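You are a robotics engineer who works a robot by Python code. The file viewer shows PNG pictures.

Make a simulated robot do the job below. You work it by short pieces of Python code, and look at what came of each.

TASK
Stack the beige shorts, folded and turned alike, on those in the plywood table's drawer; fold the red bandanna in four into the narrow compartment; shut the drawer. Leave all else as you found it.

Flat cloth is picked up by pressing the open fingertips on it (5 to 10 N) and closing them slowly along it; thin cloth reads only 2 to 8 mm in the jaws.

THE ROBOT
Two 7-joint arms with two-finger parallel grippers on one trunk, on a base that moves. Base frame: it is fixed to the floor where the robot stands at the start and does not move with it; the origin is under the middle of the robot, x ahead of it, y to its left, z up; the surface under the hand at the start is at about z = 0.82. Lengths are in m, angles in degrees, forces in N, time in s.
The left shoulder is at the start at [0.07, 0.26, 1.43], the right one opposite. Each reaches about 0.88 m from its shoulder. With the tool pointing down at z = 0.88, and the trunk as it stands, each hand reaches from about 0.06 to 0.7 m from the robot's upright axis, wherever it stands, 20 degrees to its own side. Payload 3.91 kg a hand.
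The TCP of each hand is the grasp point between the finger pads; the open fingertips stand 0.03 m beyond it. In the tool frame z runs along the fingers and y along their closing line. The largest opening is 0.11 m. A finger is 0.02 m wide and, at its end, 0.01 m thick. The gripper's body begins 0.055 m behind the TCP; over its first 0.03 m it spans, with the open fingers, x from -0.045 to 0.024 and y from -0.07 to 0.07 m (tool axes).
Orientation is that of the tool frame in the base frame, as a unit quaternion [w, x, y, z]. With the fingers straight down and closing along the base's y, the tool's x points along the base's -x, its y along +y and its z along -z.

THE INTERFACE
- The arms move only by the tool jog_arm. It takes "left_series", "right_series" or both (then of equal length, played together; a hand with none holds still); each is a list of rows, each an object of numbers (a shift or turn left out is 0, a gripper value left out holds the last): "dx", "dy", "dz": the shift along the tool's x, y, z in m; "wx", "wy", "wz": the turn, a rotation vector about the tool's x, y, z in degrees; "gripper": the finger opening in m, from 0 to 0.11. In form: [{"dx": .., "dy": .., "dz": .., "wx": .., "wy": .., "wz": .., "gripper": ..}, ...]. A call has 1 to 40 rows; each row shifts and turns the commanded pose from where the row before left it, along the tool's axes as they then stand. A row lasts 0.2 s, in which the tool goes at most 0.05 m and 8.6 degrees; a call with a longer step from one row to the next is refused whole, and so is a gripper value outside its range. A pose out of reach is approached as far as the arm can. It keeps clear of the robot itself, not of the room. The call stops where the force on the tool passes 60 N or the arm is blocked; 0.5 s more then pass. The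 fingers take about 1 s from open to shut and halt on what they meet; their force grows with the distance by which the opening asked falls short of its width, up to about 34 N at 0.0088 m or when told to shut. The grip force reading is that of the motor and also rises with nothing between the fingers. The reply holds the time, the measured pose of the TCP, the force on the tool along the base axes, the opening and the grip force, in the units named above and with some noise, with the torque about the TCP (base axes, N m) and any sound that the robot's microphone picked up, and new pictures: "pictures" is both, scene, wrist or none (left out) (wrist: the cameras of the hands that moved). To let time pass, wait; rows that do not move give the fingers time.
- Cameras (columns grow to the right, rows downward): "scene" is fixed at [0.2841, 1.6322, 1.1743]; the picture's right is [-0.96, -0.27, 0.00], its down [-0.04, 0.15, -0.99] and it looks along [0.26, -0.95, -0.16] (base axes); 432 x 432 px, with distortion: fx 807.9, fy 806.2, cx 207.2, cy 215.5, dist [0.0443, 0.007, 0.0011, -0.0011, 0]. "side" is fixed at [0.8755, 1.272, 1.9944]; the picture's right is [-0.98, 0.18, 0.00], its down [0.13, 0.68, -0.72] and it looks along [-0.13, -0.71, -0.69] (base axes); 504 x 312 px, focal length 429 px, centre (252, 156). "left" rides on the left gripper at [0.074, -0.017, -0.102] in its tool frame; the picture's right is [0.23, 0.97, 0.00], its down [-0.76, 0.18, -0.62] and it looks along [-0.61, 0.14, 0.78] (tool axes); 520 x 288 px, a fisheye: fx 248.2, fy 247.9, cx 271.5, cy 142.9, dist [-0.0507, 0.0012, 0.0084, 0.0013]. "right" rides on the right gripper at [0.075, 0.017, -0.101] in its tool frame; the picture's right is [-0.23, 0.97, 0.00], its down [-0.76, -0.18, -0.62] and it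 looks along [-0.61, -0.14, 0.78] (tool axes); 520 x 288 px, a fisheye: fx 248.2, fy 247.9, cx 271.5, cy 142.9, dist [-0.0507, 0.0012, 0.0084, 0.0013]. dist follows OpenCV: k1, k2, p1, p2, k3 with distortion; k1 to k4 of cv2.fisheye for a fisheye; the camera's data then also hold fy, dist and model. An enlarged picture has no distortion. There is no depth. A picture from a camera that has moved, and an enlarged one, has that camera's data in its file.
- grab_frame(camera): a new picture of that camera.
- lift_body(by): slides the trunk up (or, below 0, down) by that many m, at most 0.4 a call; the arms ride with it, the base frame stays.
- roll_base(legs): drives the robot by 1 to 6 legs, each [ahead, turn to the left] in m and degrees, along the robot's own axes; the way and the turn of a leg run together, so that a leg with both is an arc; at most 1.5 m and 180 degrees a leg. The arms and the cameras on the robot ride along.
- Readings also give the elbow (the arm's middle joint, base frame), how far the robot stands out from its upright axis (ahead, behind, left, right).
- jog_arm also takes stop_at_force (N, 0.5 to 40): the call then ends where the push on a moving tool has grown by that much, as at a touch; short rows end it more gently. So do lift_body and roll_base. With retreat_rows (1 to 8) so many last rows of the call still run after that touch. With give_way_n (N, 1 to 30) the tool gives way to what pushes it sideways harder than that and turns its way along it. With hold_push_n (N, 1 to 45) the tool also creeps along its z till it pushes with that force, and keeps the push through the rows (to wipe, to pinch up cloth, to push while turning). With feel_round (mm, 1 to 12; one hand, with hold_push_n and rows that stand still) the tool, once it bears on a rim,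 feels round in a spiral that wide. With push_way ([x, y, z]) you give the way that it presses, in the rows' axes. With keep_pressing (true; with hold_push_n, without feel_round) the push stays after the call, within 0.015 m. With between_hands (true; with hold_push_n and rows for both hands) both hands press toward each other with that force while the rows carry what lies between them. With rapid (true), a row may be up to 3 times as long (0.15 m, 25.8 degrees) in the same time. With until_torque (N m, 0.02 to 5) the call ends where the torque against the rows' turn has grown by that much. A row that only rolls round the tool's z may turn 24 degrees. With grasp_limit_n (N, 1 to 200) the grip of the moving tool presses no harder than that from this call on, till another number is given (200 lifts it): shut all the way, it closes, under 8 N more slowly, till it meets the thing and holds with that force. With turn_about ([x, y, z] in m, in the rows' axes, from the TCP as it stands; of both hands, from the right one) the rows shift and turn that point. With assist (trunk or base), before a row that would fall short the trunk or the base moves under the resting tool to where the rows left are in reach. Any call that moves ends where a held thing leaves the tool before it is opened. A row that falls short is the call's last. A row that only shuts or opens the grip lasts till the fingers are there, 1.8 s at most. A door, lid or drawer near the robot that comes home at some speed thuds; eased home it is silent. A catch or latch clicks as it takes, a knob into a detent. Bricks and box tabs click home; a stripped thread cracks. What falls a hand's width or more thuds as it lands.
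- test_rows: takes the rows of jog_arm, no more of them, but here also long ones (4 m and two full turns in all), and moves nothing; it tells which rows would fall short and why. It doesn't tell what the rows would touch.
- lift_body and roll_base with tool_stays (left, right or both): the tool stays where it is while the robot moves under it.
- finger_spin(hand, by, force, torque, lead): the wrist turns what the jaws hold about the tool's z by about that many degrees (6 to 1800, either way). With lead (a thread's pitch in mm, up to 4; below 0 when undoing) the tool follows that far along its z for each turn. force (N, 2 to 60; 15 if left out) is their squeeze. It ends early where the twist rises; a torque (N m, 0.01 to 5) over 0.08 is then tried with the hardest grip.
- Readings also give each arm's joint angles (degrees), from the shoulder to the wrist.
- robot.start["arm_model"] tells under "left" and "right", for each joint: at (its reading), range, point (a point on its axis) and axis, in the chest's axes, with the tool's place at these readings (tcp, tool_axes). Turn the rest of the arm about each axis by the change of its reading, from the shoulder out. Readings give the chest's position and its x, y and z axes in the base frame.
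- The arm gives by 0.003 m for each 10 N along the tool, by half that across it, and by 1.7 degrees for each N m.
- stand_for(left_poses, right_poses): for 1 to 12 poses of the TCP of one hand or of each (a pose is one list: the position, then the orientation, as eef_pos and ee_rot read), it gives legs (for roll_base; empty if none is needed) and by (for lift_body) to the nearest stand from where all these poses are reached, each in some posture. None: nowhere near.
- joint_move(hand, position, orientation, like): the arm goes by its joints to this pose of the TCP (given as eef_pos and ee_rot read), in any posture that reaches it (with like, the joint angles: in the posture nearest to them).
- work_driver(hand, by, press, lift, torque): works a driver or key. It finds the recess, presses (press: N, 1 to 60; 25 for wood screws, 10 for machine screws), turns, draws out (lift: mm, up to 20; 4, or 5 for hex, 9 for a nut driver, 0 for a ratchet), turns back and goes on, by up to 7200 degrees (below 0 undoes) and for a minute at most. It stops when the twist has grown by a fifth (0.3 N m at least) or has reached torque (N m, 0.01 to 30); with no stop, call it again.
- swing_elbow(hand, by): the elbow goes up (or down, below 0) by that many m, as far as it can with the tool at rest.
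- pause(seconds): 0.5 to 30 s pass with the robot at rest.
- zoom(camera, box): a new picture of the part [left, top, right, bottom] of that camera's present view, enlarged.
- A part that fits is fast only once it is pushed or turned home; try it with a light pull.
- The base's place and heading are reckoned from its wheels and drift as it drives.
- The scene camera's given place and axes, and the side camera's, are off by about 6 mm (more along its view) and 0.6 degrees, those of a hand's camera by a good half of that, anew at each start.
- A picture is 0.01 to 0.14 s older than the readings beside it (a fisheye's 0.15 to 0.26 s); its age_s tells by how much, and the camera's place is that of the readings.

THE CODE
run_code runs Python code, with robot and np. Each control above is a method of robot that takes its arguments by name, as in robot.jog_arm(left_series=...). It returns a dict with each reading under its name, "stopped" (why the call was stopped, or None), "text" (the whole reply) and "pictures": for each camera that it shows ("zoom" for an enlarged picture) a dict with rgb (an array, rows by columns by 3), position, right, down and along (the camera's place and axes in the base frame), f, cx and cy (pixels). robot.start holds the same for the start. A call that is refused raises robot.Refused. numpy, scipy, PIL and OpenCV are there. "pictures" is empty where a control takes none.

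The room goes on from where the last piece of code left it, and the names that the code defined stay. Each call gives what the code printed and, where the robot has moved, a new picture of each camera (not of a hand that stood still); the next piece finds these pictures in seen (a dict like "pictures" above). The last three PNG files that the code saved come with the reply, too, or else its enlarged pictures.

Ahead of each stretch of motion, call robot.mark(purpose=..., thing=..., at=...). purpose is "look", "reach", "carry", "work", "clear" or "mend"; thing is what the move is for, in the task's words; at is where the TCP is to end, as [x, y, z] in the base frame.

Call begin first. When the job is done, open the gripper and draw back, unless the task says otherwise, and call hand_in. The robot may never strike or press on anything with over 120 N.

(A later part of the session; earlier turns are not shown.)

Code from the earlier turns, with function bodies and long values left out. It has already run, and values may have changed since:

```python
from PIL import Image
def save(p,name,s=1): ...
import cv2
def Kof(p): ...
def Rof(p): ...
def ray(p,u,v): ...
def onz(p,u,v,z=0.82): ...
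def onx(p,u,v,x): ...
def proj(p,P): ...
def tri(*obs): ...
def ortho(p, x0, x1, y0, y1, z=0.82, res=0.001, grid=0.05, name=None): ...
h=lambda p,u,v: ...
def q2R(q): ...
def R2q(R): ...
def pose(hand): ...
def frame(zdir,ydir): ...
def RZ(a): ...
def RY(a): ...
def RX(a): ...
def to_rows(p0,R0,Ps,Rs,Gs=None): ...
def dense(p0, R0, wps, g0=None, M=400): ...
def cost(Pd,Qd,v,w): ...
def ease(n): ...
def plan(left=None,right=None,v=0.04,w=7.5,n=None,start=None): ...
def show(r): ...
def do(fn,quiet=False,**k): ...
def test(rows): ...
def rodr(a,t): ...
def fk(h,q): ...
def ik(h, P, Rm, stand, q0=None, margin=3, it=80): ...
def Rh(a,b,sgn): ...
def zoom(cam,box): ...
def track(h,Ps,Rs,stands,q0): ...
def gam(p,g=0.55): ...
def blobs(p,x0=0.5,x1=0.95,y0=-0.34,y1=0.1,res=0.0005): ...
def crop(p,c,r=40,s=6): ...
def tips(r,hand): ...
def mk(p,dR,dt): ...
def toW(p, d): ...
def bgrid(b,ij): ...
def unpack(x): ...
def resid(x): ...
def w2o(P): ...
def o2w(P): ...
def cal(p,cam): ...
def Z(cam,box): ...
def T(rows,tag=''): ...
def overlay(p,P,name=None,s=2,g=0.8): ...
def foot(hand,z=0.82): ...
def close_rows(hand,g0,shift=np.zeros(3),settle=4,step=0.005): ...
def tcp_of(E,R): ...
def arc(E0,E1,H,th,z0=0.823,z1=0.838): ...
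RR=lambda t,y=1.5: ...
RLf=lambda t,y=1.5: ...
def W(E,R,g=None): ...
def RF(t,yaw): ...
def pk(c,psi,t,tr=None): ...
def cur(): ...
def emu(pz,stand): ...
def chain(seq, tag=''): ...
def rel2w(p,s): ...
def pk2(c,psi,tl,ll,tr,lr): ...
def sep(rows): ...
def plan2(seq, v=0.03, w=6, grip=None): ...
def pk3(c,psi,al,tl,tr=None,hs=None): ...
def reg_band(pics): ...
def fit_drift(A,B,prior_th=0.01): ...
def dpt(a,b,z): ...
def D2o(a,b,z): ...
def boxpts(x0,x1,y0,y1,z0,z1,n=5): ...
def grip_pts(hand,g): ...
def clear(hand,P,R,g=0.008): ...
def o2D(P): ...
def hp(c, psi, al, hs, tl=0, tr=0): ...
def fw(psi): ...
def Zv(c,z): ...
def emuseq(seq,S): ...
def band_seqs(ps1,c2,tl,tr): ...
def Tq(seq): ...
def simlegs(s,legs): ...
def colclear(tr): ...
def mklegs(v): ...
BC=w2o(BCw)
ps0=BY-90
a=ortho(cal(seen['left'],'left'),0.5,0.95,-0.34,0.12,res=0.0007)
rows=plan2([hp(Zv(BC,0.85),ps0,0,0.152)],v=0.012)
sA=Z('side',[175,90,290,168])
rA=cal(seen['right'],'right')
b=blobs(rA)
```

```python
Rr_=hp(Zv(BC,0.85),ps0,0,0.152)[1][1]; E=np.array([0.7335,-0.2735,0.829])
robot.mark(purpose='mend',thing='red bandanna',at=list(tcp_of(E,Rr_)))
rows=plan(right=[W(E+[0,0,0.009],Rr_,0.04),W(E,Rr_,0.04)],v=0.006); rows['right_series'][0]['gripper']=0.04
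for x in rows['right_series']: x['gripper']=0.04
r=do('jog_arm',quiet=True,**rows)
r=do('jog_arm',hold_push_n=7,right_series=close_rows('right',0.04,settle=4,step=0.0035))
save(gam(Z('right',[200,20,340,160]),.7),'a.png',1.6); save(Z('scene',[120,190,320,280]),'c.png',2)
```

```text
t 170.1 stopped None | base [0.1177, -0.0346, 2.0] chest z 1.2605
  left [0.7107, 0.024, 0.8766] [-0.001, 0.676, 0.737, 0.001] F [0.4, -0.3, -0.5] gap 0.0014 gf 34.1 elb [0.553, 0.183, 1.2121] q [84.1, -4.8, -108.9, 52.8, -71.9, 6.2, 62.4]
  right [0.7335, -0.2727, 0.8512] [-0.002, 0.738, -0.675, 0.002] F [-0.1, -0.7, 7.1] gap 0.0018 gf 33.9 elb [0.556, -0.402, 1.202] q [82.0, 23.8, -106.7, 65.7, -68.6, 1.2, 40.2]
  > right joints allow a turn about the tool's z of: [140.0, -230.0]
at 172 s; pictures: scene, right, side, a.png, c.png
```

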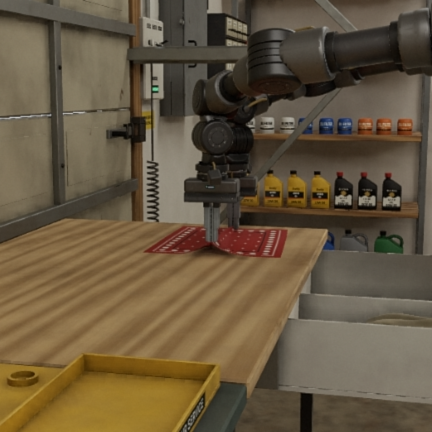

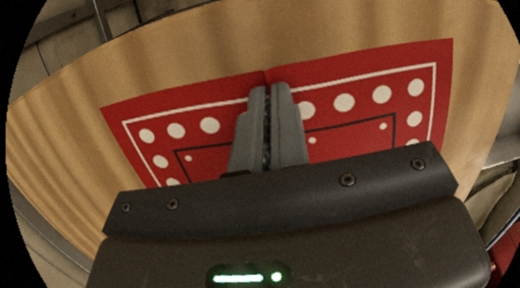

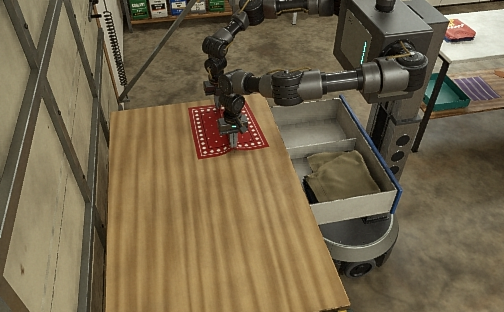

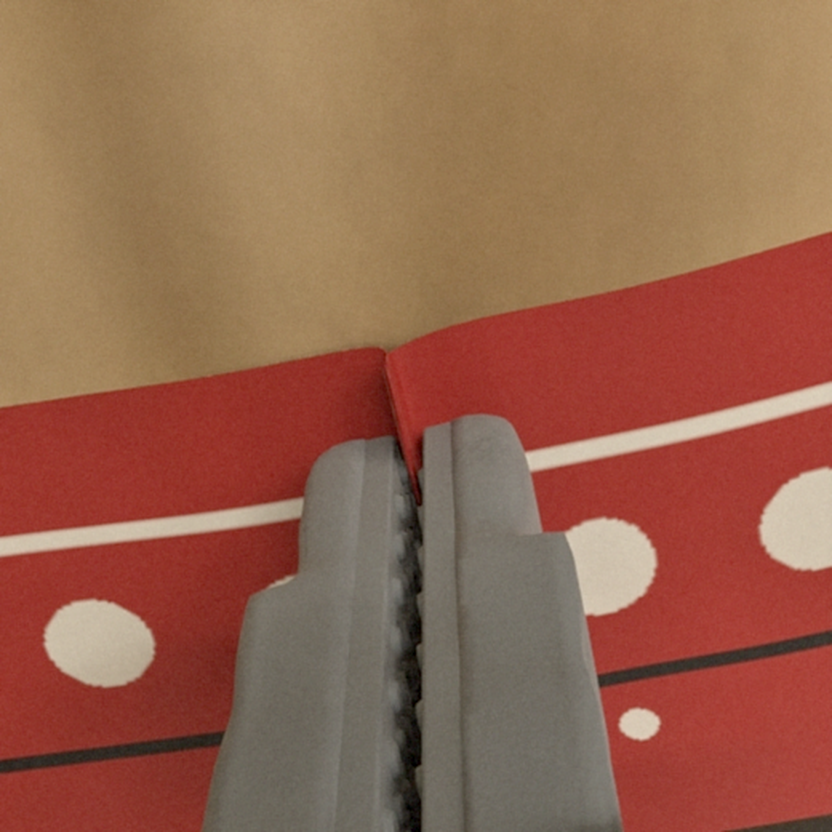

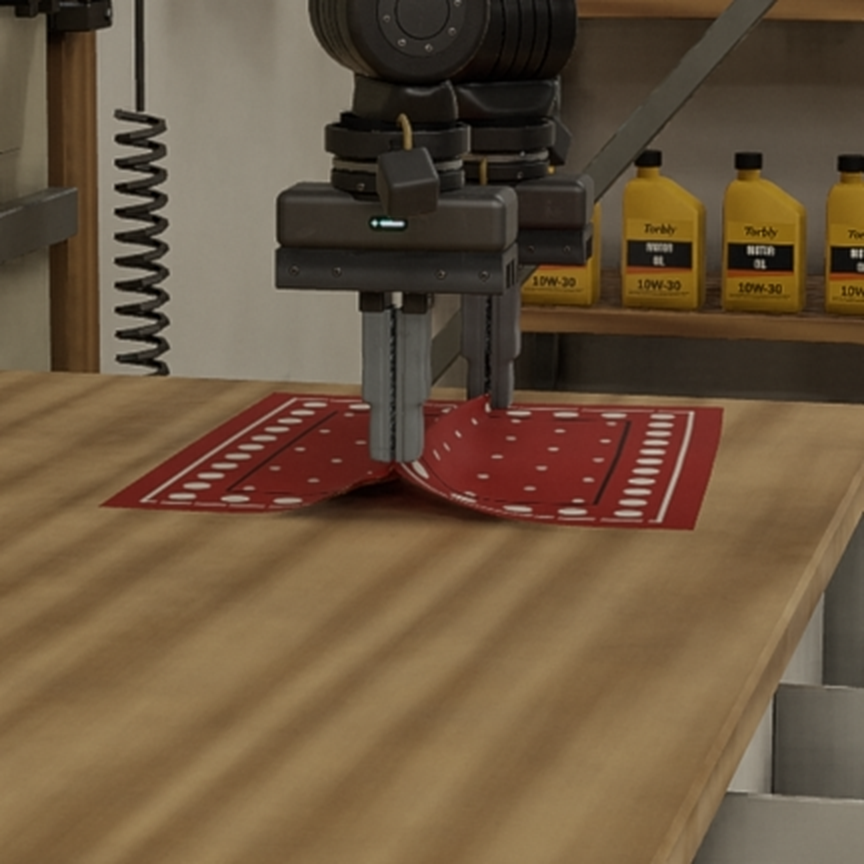

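```python
def tipE(hd): p,R=pose(hd); return p+R.apply([0,0,0.03])
cc=(tipE('left')+tipE('right'))/2; dd=tipE('right')-tipE('left'); psn=np.degrees(np.arctan2(dd[1],dd[0])); print(cc,psn)
H1=0.150; ps1=-130; f1=fw(ps1); c2=np.array([0.708,-0.095,0]); cf=c2-f1*0.06
def hq(c,psi,al,hs,off=np.zeros(3)):
    a,b=hp(c,psi,al,hs); return (a[0]-off/2,a[1]),(b[0]+off/2,b[1])
dzr=np.array([0,0,-0.012])
seq=[hq(Zv(cc,0.87),psn,2,0.1495,dzr),hq(Zv(cc,0.93),psn,8,H1,dzr),hq(Zv(cc,0.985),psn,15,H1,dzr),hq(Zv((cc+cf+f1*0.18)/2,0.988),(psn+ps1)/2,22,H1,dzr),hq(Zv(cf+f1*0.18,0.98),ps1,25,H1,dzr)]
rows=plan2(seq,v=0.02,w=4.5)
if T(rows):
    robot.mark(purpose='work',thing='red bandanna',at=list(seq[-1][0][0]))
    r=do('jog_arm',**rows)
    sB=Z('scene',[100,130,300,290]); sA=Z('side',[160,70,300,170]); save(sB,'a.png',2); save(sA,'b.png',2)
```

```text
[ 0.7222 -0.1243  0.8339] -85.57362856839167
 20 left hand would fall short: row 19, 20 (row 19: joint 3 at its end (1 is at the shoulder); short by 0.004 m and 1.0 degrees; another posture of the arm reaches the last pose)
at 177 s; pictures: scene, side
```

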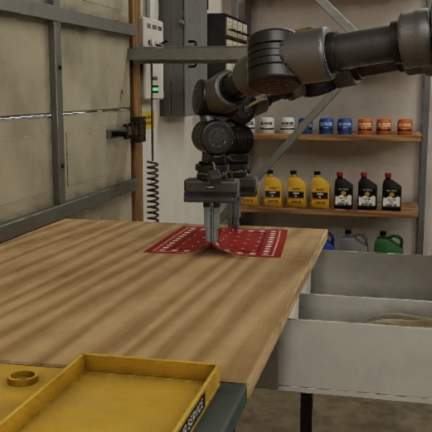

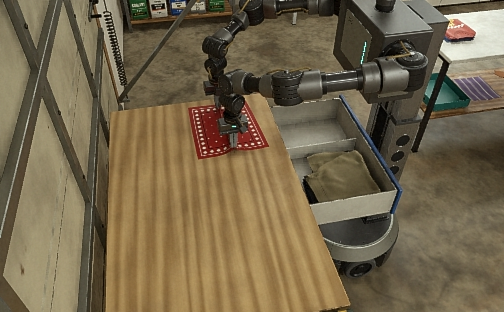

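```python
c2=np.array([0.703,-0.088,0]); cf=c2-f1*0.06
seq=[hq(Zv(cc,0.87),psn,2,0.1495,dzr),hq(Zv(cc,0.93),psn,8,H1,dzr),hq(Zv(cc,0.985),psn,16,H1,dzr),hq(Zv((cc+cf+f1*0.18)/2,0.988),(psn+ps1)/2,25,H1,dzr),hq(Zv(cf+f1*0.18,0.98),ps1,31,H1,dzr)]
rows=plan2(seq,v=0.02,w=4.5)
if T(rows):
    robot.mark(purpose='work',thing='red bandanna',at=list(seq[-1][0][0]))
    r=do('jog_arm',**rows)
    sB=Z('scene',[100,130,300,290]); sA=Z('side',[160,70,300,170]); save(sB,'a.png',2); save(sA,'b.png',2)
```

```text
20 every row is in reach
t 187.0 stopped None | base [0.1177, -0.0346, 2.0] chest z 1.26
  left [0.8811, -0.04, 1.0112] [0.241, 0.874, 0.408, 0.111] F [0.3, -0.6, -0.1] gap 0.0014 gf 34.3 elb [0.548, 0.138, 1.267] q [93.9, -12.3, -125.8, 30.1, -38.6, 26.2, 21.9]
  right [0.6872, -0.2712, 0.9974] [0.113, -0.407, 0.874, -0.241] F [0.0, 0.0, 0.5] gap 0.0018 gf 34.3 elb [0.555, -0.37, 1.364] q [109.3, 17.9, -128.2, 109.7, -74.3, -16.5, 131.6]
  > left joints allow a turn about the tool's z of: [210.0, -170.0]
  > right joints allow a turn about the tool's z of: [40.0, -300.0]
at 188 s; pictures: scene, right, left, side, a.png, b.png
```

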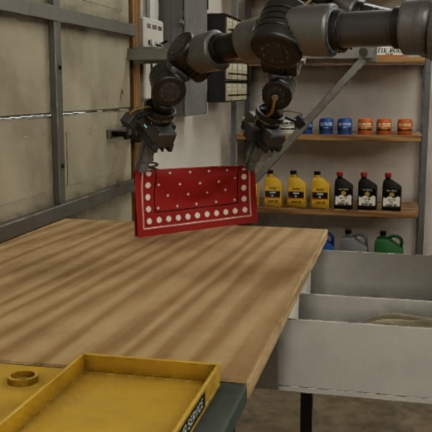

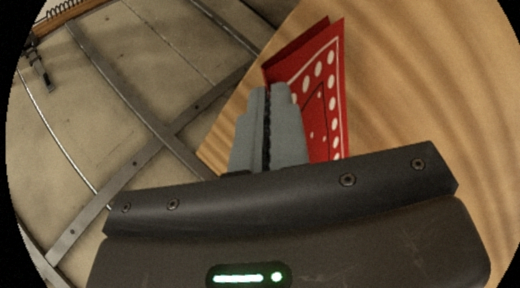

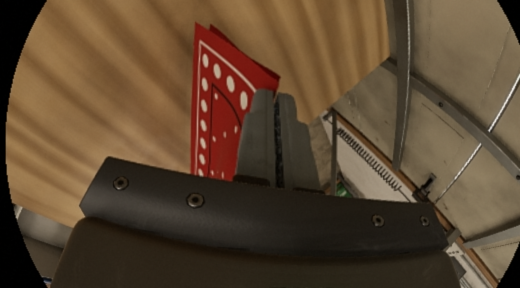

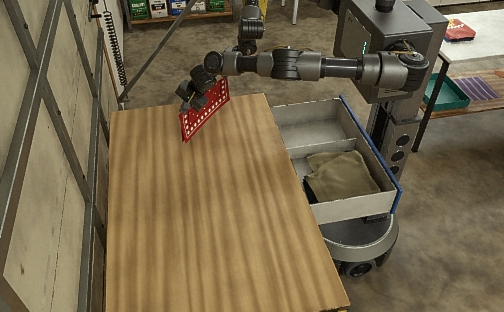

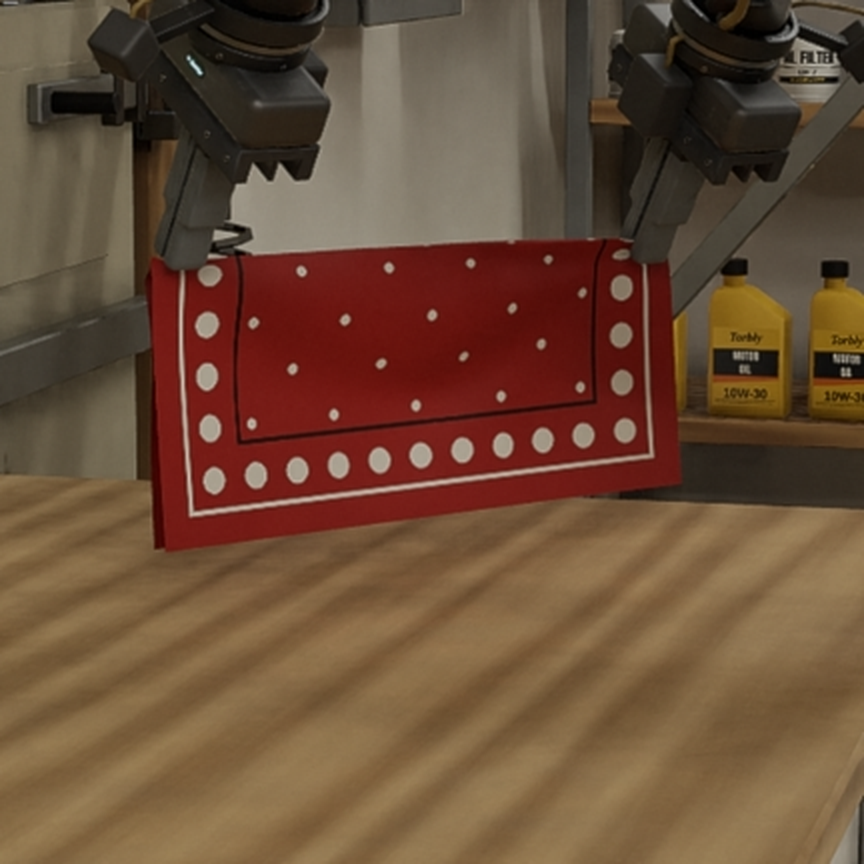

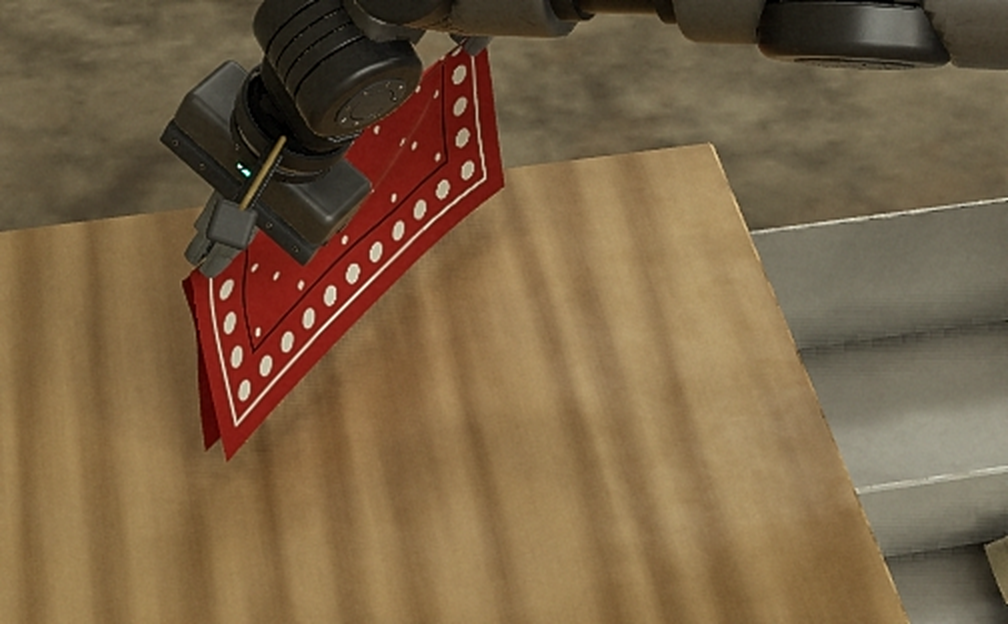

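```python
seq=[hq(Zv(cf+f1*d,z),ps1,al,0.1497,dzr*(1-k_)+f1*0.016*k_) for d,z,al,k_ in ((0.168,0.962,31,0),(0.135,0.942,30,0.2),(0.07,0.886,25,0.6),(0.02,0.843,19,0.9),(0.0,0.831,16,1))]
rows=plan2(seq,v=0.016,w=4.5)
rel=[hq(Zv(cf+f1*d,z),ps1,al,0.1497,f1*0.016) for d,z,al in ((-0.002,0.836,15),(-0.012,0.865,12))]
if T(rows):
    robot.mark(purpose='work',thing='red bandanna',at=list(seq[-1][0][0]))
    r=do('jog_arm',quiet=True,**rows)
    rows=plan2(rel,v=0.012,grip=[0.022,0.03])
    for k_ in rows: rows[k_]=[{'gripper':0.018}]+[{**x,'gripper':max(x['gripper'],0.018)} for x in rows[k_]]
    if r['stopped'] is None and T(rows):
        robot.mark(purpose='clear',thing='red bandanna',at=list(rel[-1][0][0]))
        r=do('jog_arm',**rows)
    sB=Z('scene',[130,180,320,280]); sA=Z('side',[170,80,300,170]); save(sB,'a.png',2); ortho(sA,0.48,0.95,-0.34,0.14,res=0.0005,name='b.png')
    a=ortho(cal(seen['left'],'left'),0.48,0.95,-0.34,0.14,res=0.0007); b=ortho(cal(seen['right'],'right'),0.48,0.95,-0.34,0.14,res=0.0007); Image.fromarray(np.hstack([a,b])).save('c.png')
```

```text
17 every row is in reach
 5 every row is in reach
t 198.2 stopped None | base [0.1177, -0.0346, 2.0] chest z 1.2614
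  left [0.7328, 0.0828, 0.8942] [0.095, 0.902, 0.419, 0.045] F [0.6, -0.5, -0.3] gap 0.0284 gf 0.1 elb [0.556, 0.278, 1.267] q [93.4, 9.0, -123.1, 75.9, -48.1, 5.0, 28.2]
  right [0.5534, -0.1579, 0.8943] [0.044, -0.419, 0.902, -0.093] F [0.5, -0.2, 0.0] gap 0.0298 gf 0.0 elb [0.577, -0.308, 1.282] q [95.7, 8.9, -123.6, 117.7, -68.2, -15.7, 148.9]
  > left joints allow a turn about the tool's z of: [210.0, -170.0]
  > right joints allow a turn about the tool's z of: [20.0, -320.0]
at 198 s; pictures: scene, right, left, side, a.png, b.png, c.png
```

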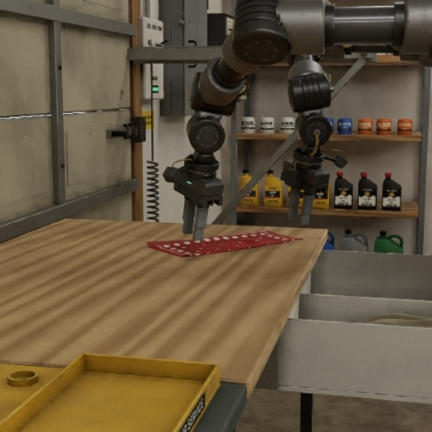

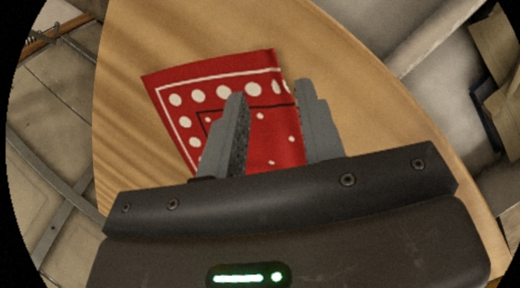

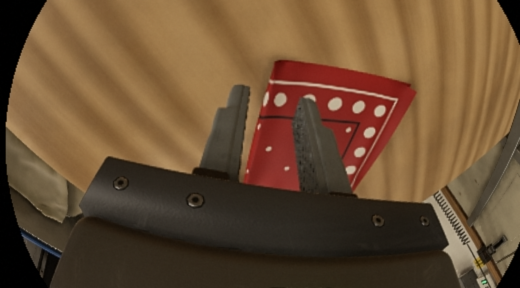

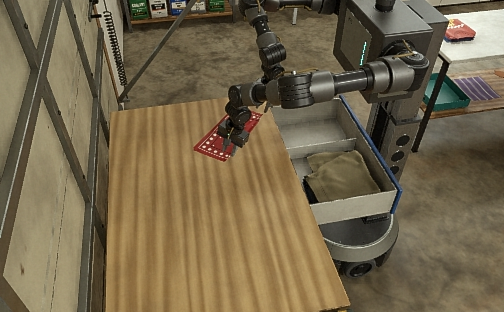

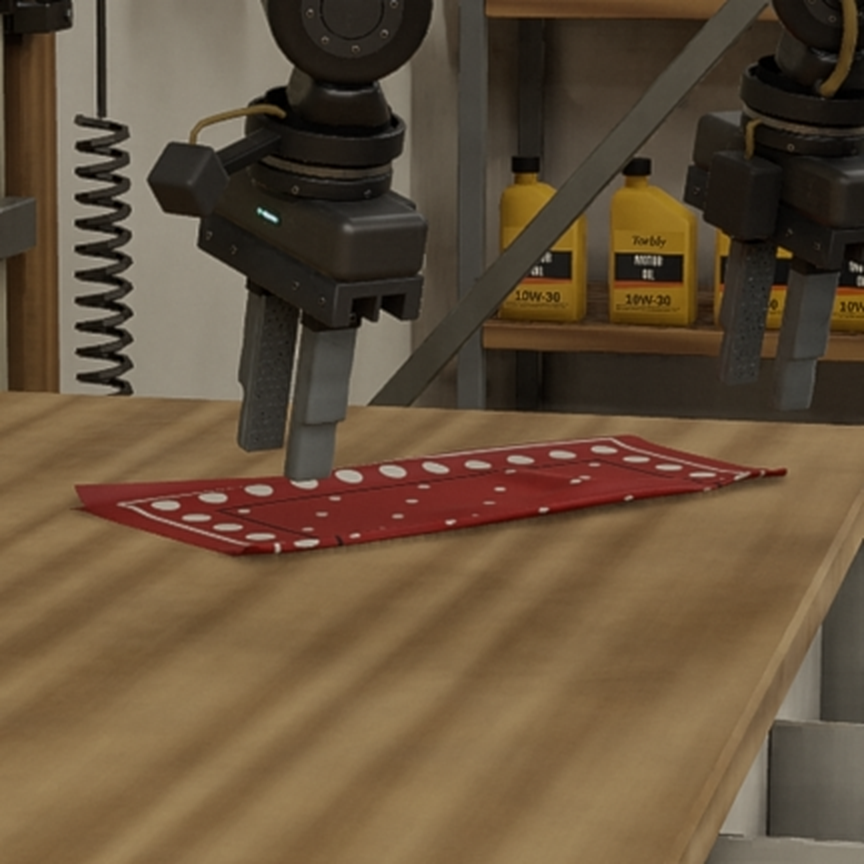

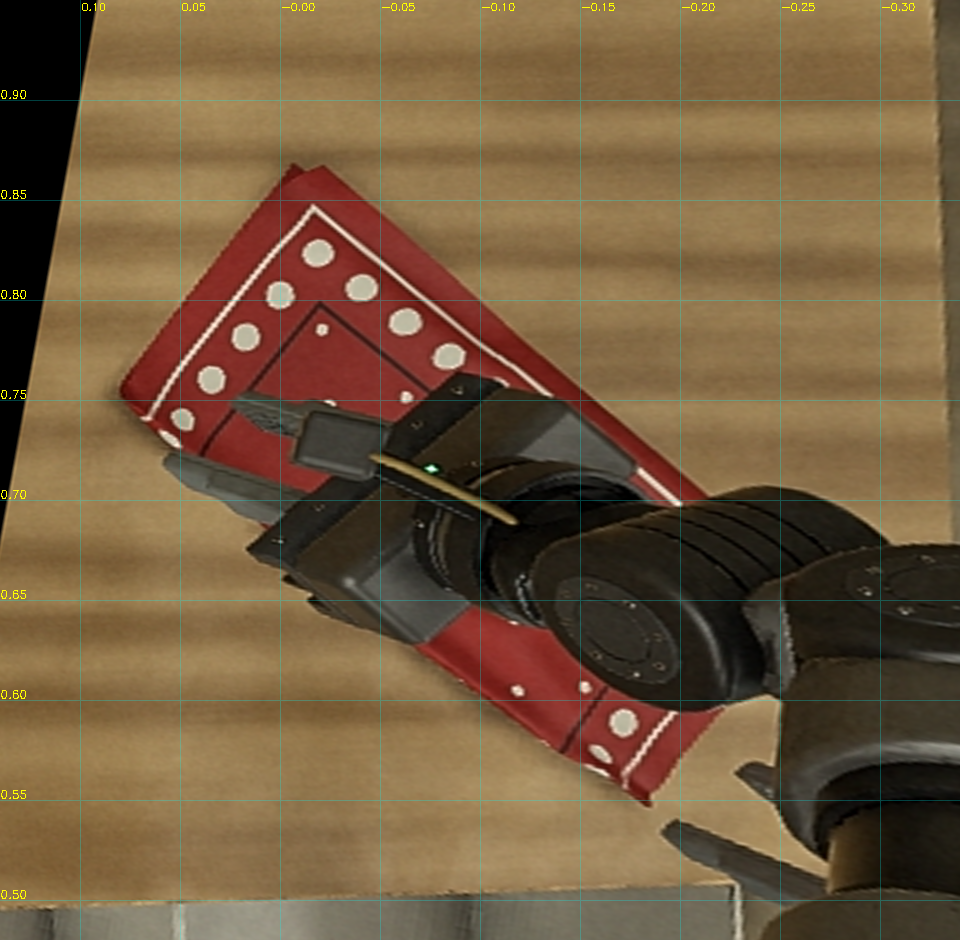

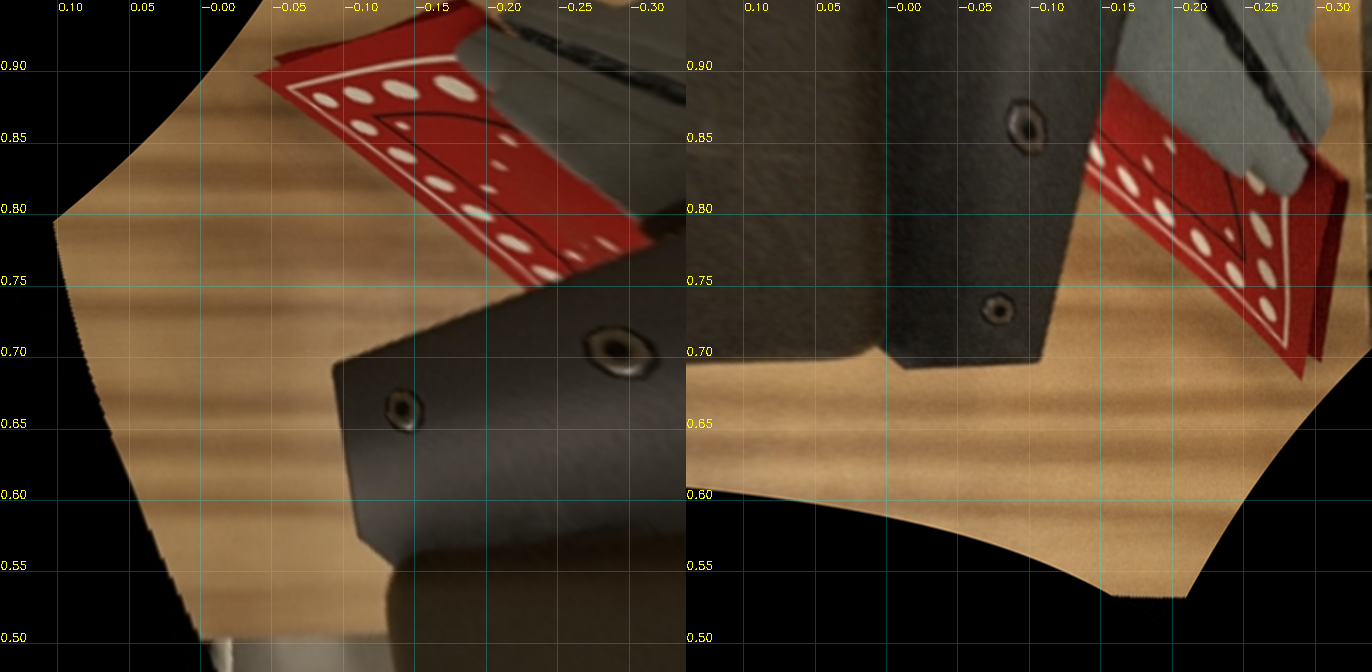

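```python
rA=Z('right',[130,20,330,190]); lA=Z('left',[230,30,430,200])
save(gam(rA,.7),'a.png',2); save(gam(lA,.7),'b.png',2)
a=ortho(cal(seen['left'],'left'),0.48,0.95,-0.34,0.14,z=0.823,res=0.0007); b=ortho(cal(seen['right'],'right'),0.48,0.95,-0.34,0.14,z=0.823,res=0.0007); Image.fromarray(np.hstack([a,b])).save('c.png')
```

```text
at 198 s; pictures: a.png, b.png, c.png
```

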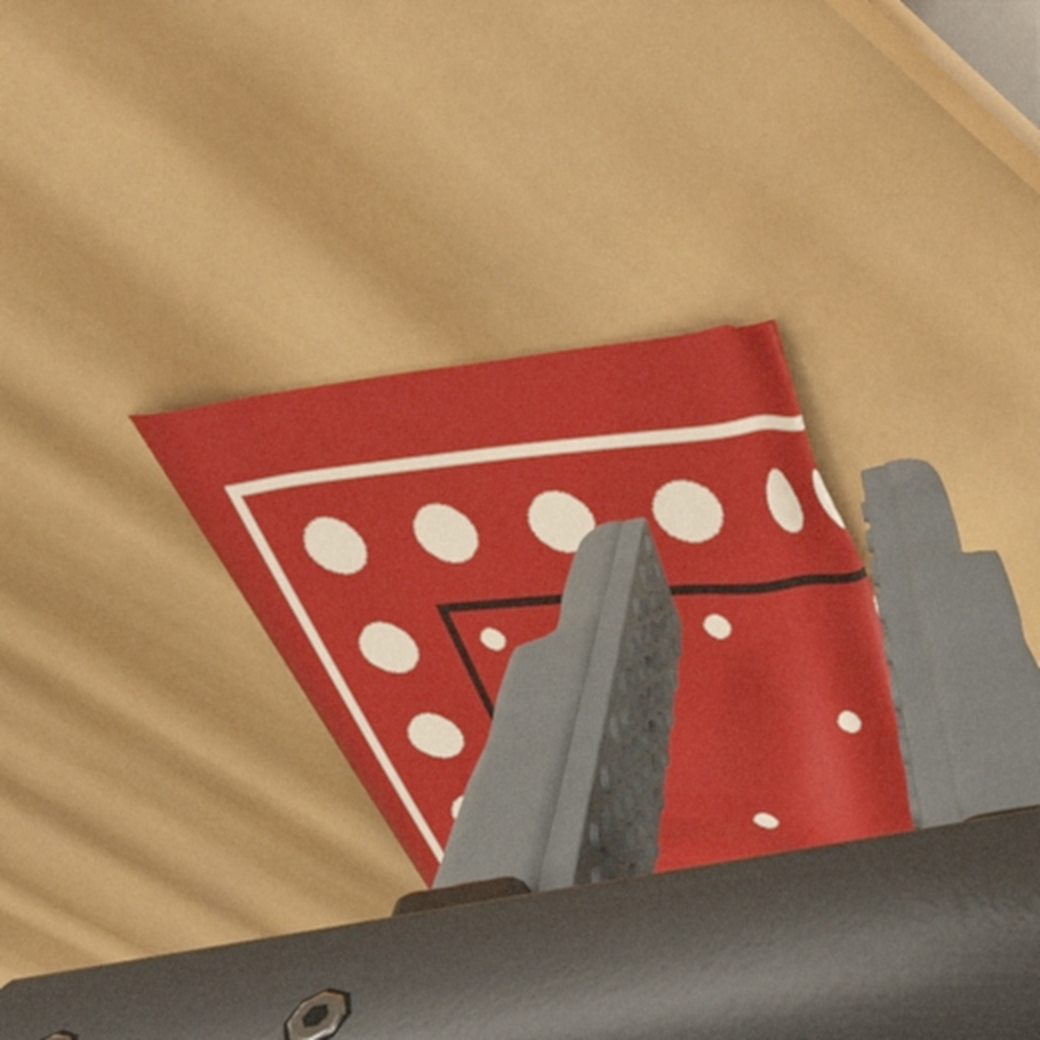

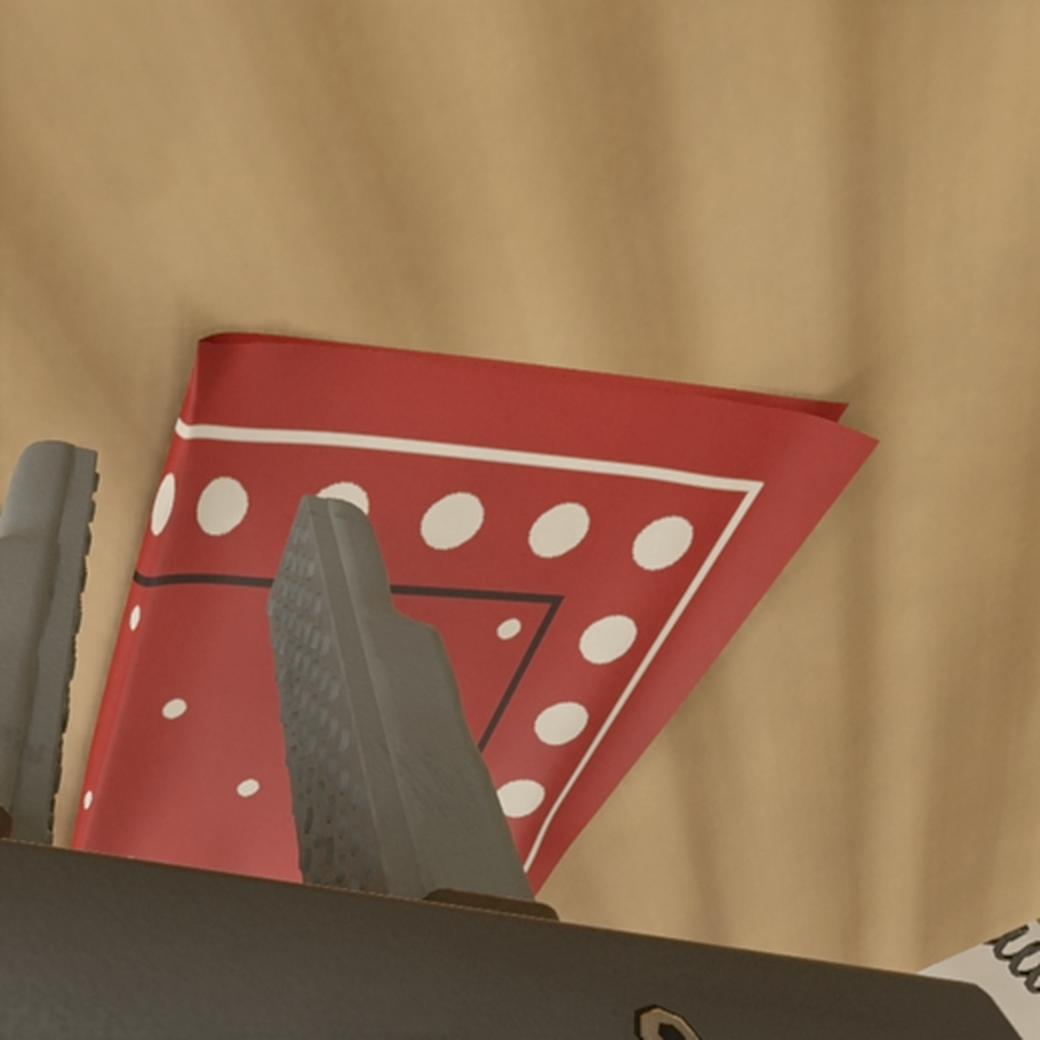

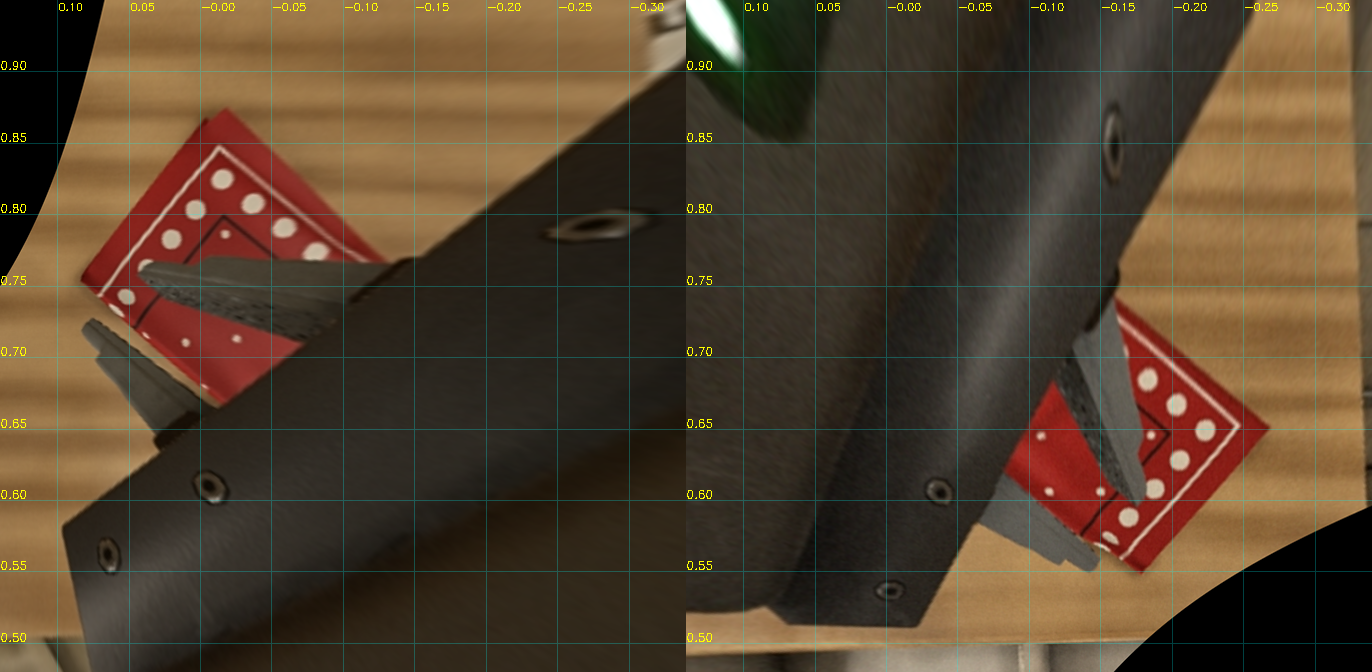

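```python
M1=np.array([0.652,-0.049,0]); M2=np.array([0.759,-0.140,0]); ps2=-39.6; d2=RZ(ps2).apply([1,0,0])
PL2=M1+d2*0.011; PR2=M2-d2*0.013; c2=(PL2+PR2)/2; H2=np.linalg.norm(PL2-PR2)/2; print(c2,H2)
sel=None
for tl,tr in ((8,-6),(12,-4),(14,0),(16,-4),(18,0),(20,-4)):
    seq=[hp(Zv((c2+cf)/2,0.872),-88,6,0.11,tl/2,tr/2),hp(Zv(c2,0.865),ps2-8,1,H2+0.012,tl,tr),hp(Zv(c2,0.85),ps2,0,H2,tl,tr)]
    more=[hp(Zv(c2,0.82),ps2,0,H2,tl,tr),hp(Zv(c2,0.9),ps2,6,H2,tl,tr),hp(Zv(c2,0.98),ps2,12,H2,tl,tr),hp(Zv(c2+[0,-0.03,0],0.99),-64,20,H2,tl,tr),hp(Zv([c2[0],-0.155],0.99),-88,25,H2,tl,tr)]
    if T(plan2(seq+more,v=0.035,w=7),str((tl,tr))) and sel is None: sel=(tl,tr,seq)
```

```text
[ 0.7047 -0.0939  0.    ] 0.058233100548316305
(8, -6) 28 every row is in reach
(12, -4) 28 every row is in reach
(14, 0) 28 every row is in reach
(16, -4) 28 every row is in reach
(18, 0) 28 every row is in reach
(20, -4) 28 every row is in reach
at 198 s; pictures: scene, side
```

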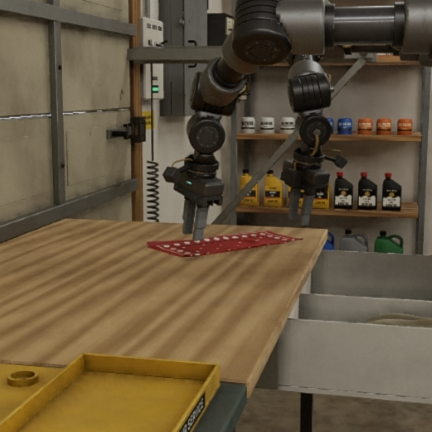

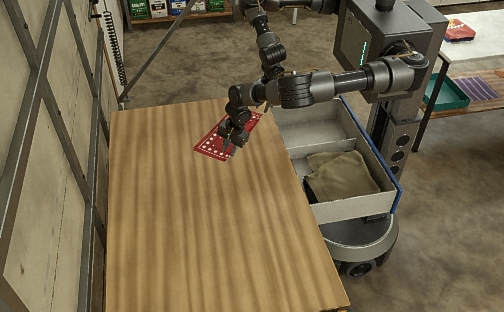

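```python
sel=None
for tl,tr in ((6,-3),(8,-4),(8,-6)):
    seq=[hp(Zv((c2+cf)/2,0.872),-88,6,0.11,tl/2,tr/2),hp(Zv(c2,0.862),ps2-8,1,H2+0.012,tl,tr),hp(Zv(c2,0.845),ps2,0,H2,tl,tr)]
    more=[hp(Zv(c2,0.82),ps2,0,H2,tl,tr),hp(Zv(c2,0.9),ps2,6,H2,tl,tr),hp(Zv(c2,0.98),ps2,12,H2,tl,tr),hp(Zv(c2+[0,-0.03,0],0.99),-64,20,H2,tl,tr),hp(Zv([c2[0],-0.155],0.99),-88,25,H2,tl,tr)]
    if T(plan2(seq+more,v=0.035,w=7),str((tl,tr))): sel=(tl,tr,seq); break
tl,tr,seq=sel; rows=plan2(seq,v=0.03,w=7,grip=[0.04,0.044,0.044])
if T(rows):
    robot.mark(purpose='reach',thing='red bandanna',at=list(hp(Zv(c2,0.822),ps2,0,H2,tl,tr)[0][0]))
    r=do('jog_arm',**rows)
    pl_,pr_=[cal(r['pictures'].get(k_) or robot.grab_frame(camera=k_)['pictures'][k_],k_) for k_ in ('left','right')]
    a=ortho(pl_,0.5,0.92,-0.3,0.12,z=0.823,res=0.0006); b=ortho(pr_,0.5,0.92,-0.3,0.12,z=0.823,res=0.0006)
    for im in (a,b):
        for P in (PL2,PR2): cv2.circle(im,(int((0.12-P[1])/0.0006),int((0.92-P[0])/0.0006)),4,(0,255,0),-1)
    Image.fromarray(np.hstack([a,b])).save('c.png')
```

```text
(6, -3) 27 every row is in reach
 15 every row is in reach
t 201.6 stopped None | base [0.1177, -0.0346, 2.0] chest z 1.2599
  left [0.657, -0.0552, 0.8754] [0.046, 0.337, 0.94, -0.016] F [0.7, -0.2, -0.3] gap 0.0434 gf 0.2 elb [0.55, 0.169, 1.203] q [82.4, -6.8, -104.1, 67.5, -70.2, -5.1, 123.2]
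  right [0.7504, -0.132, 0.875] [-0.008, 0.941, -0.339, -0.027] F [0.4, -0.1, 0.0] gap 0.0428 gf 0.0 elb [0.577, -0.263, 1.242] q [90.1, 1.8, -127.4, 55.0, -57.5, 23.7, 10.9]
  > left joints allow a turn about the tool's z of: [320.0, -60.0]
  > right joints allow a turn about the tool's z of: [180.0, -200.0]
at 202 s; pictures: scene, right, left, side, c.png
```

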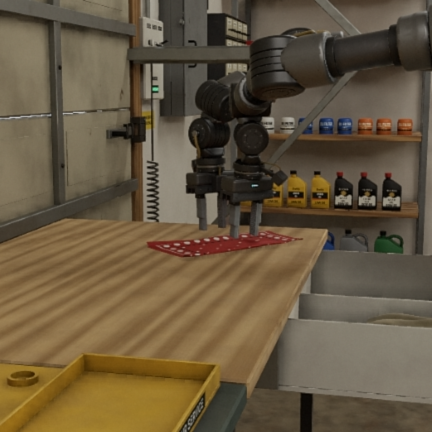

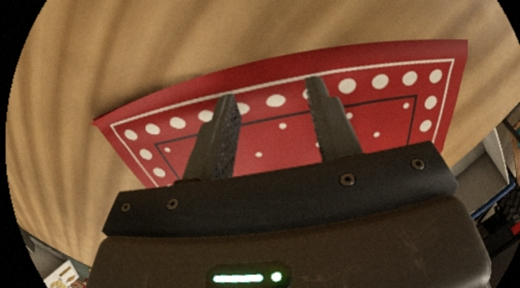

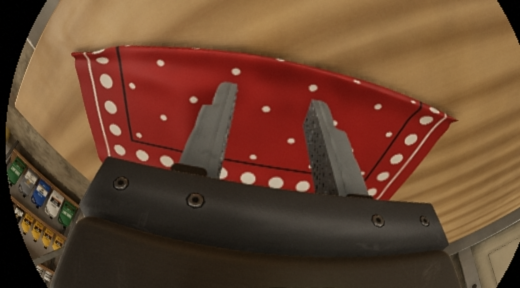

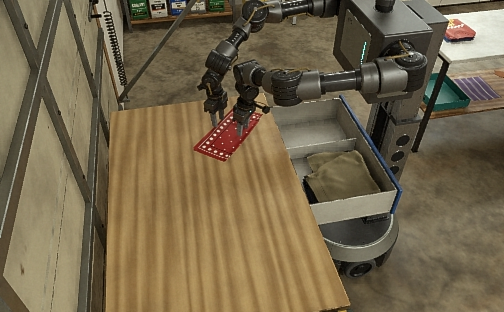

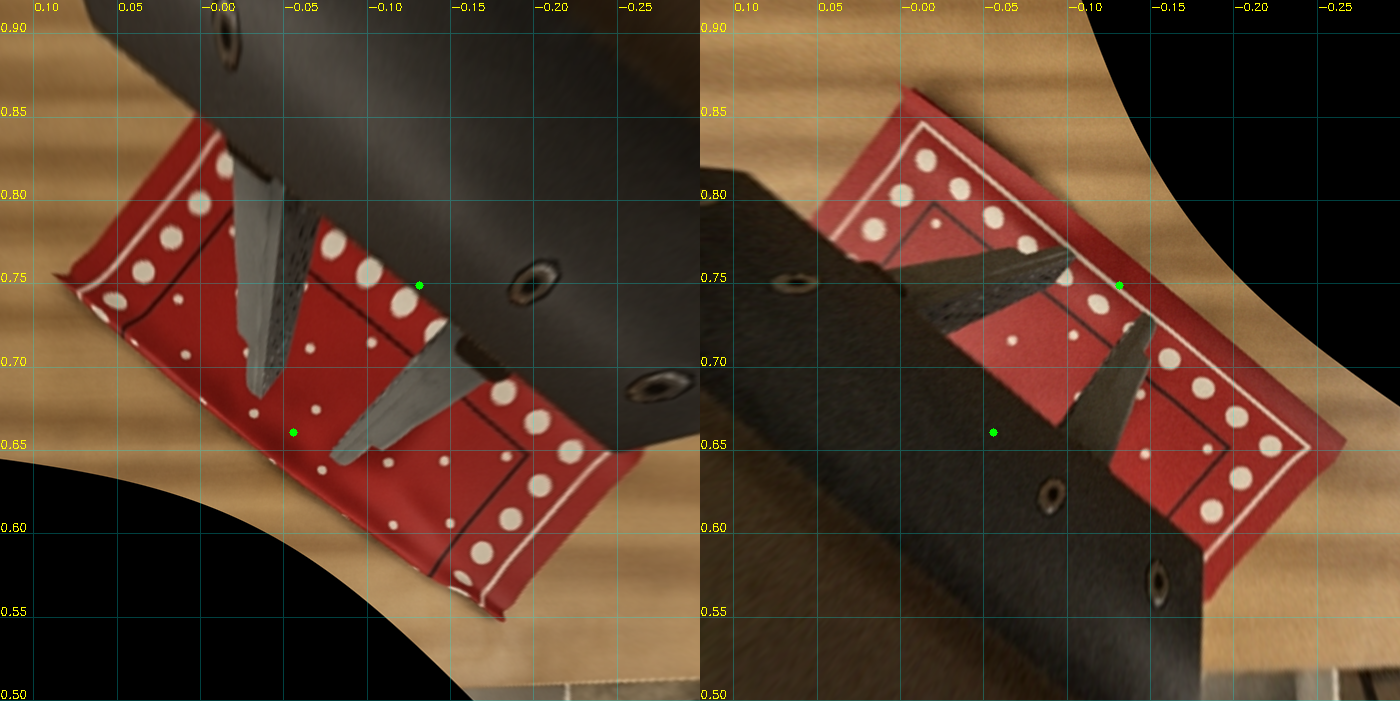

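```python
import inspect
print(c2,ps2,H2,tl,tr)
print(pose('left'),pose('right'))
```

```text
[ 0.7047 -0.0939  0.    ] -39.6 0.058233100548316305 6 -3
(array([ 0.657 , -0.0552,  0.8754]), Rotation.from_matrix(array([[-0.7685,  0.6353,  0.0757],
                            [ 0.6324,  0.7722, -0.0611],
                            [-0.0973,  0.0009, -0.9953]]))) (array([ 0.7504, -0.132 ,  0.875 ]), Rotation.from_matrix(array([[ 0.769 , -0.6377, -0.0453],
                            [-0.6368, -0.7703,  0.0333],
                            [-0.0562,  0.0032, -0.9984]])))
at 202 s; pictures: none, as the robot has not moved
```

```python
dirp=RZ(ps2).apply([1,0,0]); print(dirp)
c2n=c2-0.002*dirp; H2n=H2+0.002
s=[hp(Zv(c2n,0.829),ps2,0,H2n,tl,tr)]
print([ (x[0].round(4), (x[0]+x[1].apply([0,0,0.03])).round(4)) for x in s[0]])
rows=plan2(s,v=0.008,w=4)
if T(rows):
    c2,H2=c2n,H2n
    robot.mark(purpose='reach',thing='red bandanna',at=[float(x) for x in s[0][1][0]])
    r=do('jog_arm',**rows)
    print(tipE('left'),tipE('right'))
    r=do('jog_arm',hold_push_n=7,left_series=close_rows('left',0.044,settle=4,step=0.0035),right_series=close_rows('right',0.044,settle=4,step=0.0035))
    print(tipE('left'),tipE('right'))
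```

```text
[ 0.7705 -0.6374  0.    ]
[(array([ 0.6544, -0.0522,  0.8588]), array([ 0.6568, -0.0542,  0.829 ])), (array([ 0.7508, -0.132 ,  0.859 ]), array([ 0.7496, -0.131 ,  0.829 ]))]
 3 every row is in reach
t 202.8 stopped None | base [0.1177, -0.0346, 2.0] chest z 1.2598
  left [0.6548, -0.0521, 0.8582] [0.048, 0.338, 0.94, -0.02] F [0.6, -0.1, -0.3] gap 0.0434 gf 0.0 elb [0.548, 0.173, 1.191] q [80.6, -6.2, -104.8, 67.4, -68.5, -6.5, 122.3]
  right [0.751, -0.1319, 0.8586] [-0.011, 0.941, -0.339, -0.023] F [0.3, -0.5, 0.1] gap 0.0428 gf 0.1 elb [0.576, -0.261, 1.229] q [88.3, 1.5, -127.8, 53.5, -56.2, 22.7, 10.5]
  > left joints allow a turn about the tool's z of: [320.0, -60.0]
  > right joints allow a turn about the tool's z of: [190.0, -190.0]
[ 0.6571 -0.0542  0.8284] [ 0.7499 -0.1308  0.8286]
t 207.0 stopped None | base [0.1177, -0.0346, 2.0] chest z 1.2599
  left [0.6553, -0.0538, 0.8521] [0.053, 0.338, 0.939, -0.018] F [0.2, 0.2, 8.2] gap 0.0018 gf 34.2 elb [0.547, 0.17, 1.186] q [79.8, -6.7, -105.1, 66.2, -67.9, -7.2, 121.4]
  right [0.7498, -0.1314, 0.8516] [-0.009, 0.94, -0.34, -0.018] F [1.0, -0.7, 6.0] gap 0.0018 gf 29.5 elb [0.575, -0.259, 1.223] q [87.4, 1.2, -127.9, 52.8, -56.0, 21.8, 10.5]
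  > left joints allow a turn about the tool's z of: [320.0, -60.0]
  > right joints allow a turn about the tool's z of: [190.0, -190.0]
[ 0.6579 -0.0559  0.8223] [ 0.749  -0.1305  0.8216]
at 207 s; pictures: scene, right, left, side
```

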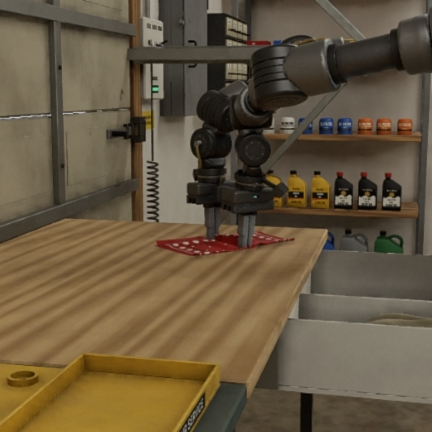

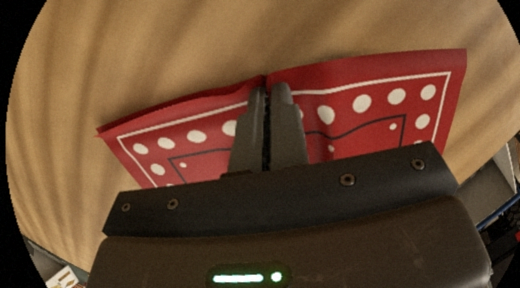

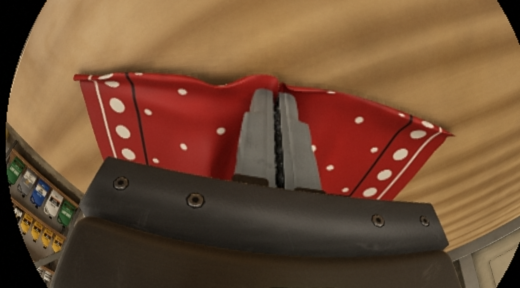

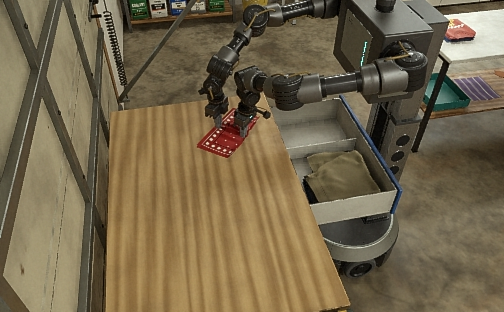

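```python
p=Z('right',[80,20,490,200]); save(p,'a.png',1)
p=Z('left',[60,40,470,220]); save(p,'b.png',1)
p=Z('scene',[140,190,310,280]); save(p,'c.png',1)
print(p['rgb'].shape)
```

```text
(432, 432, 3)
at 207 s; pictures: a.png, b.png, c.png
```

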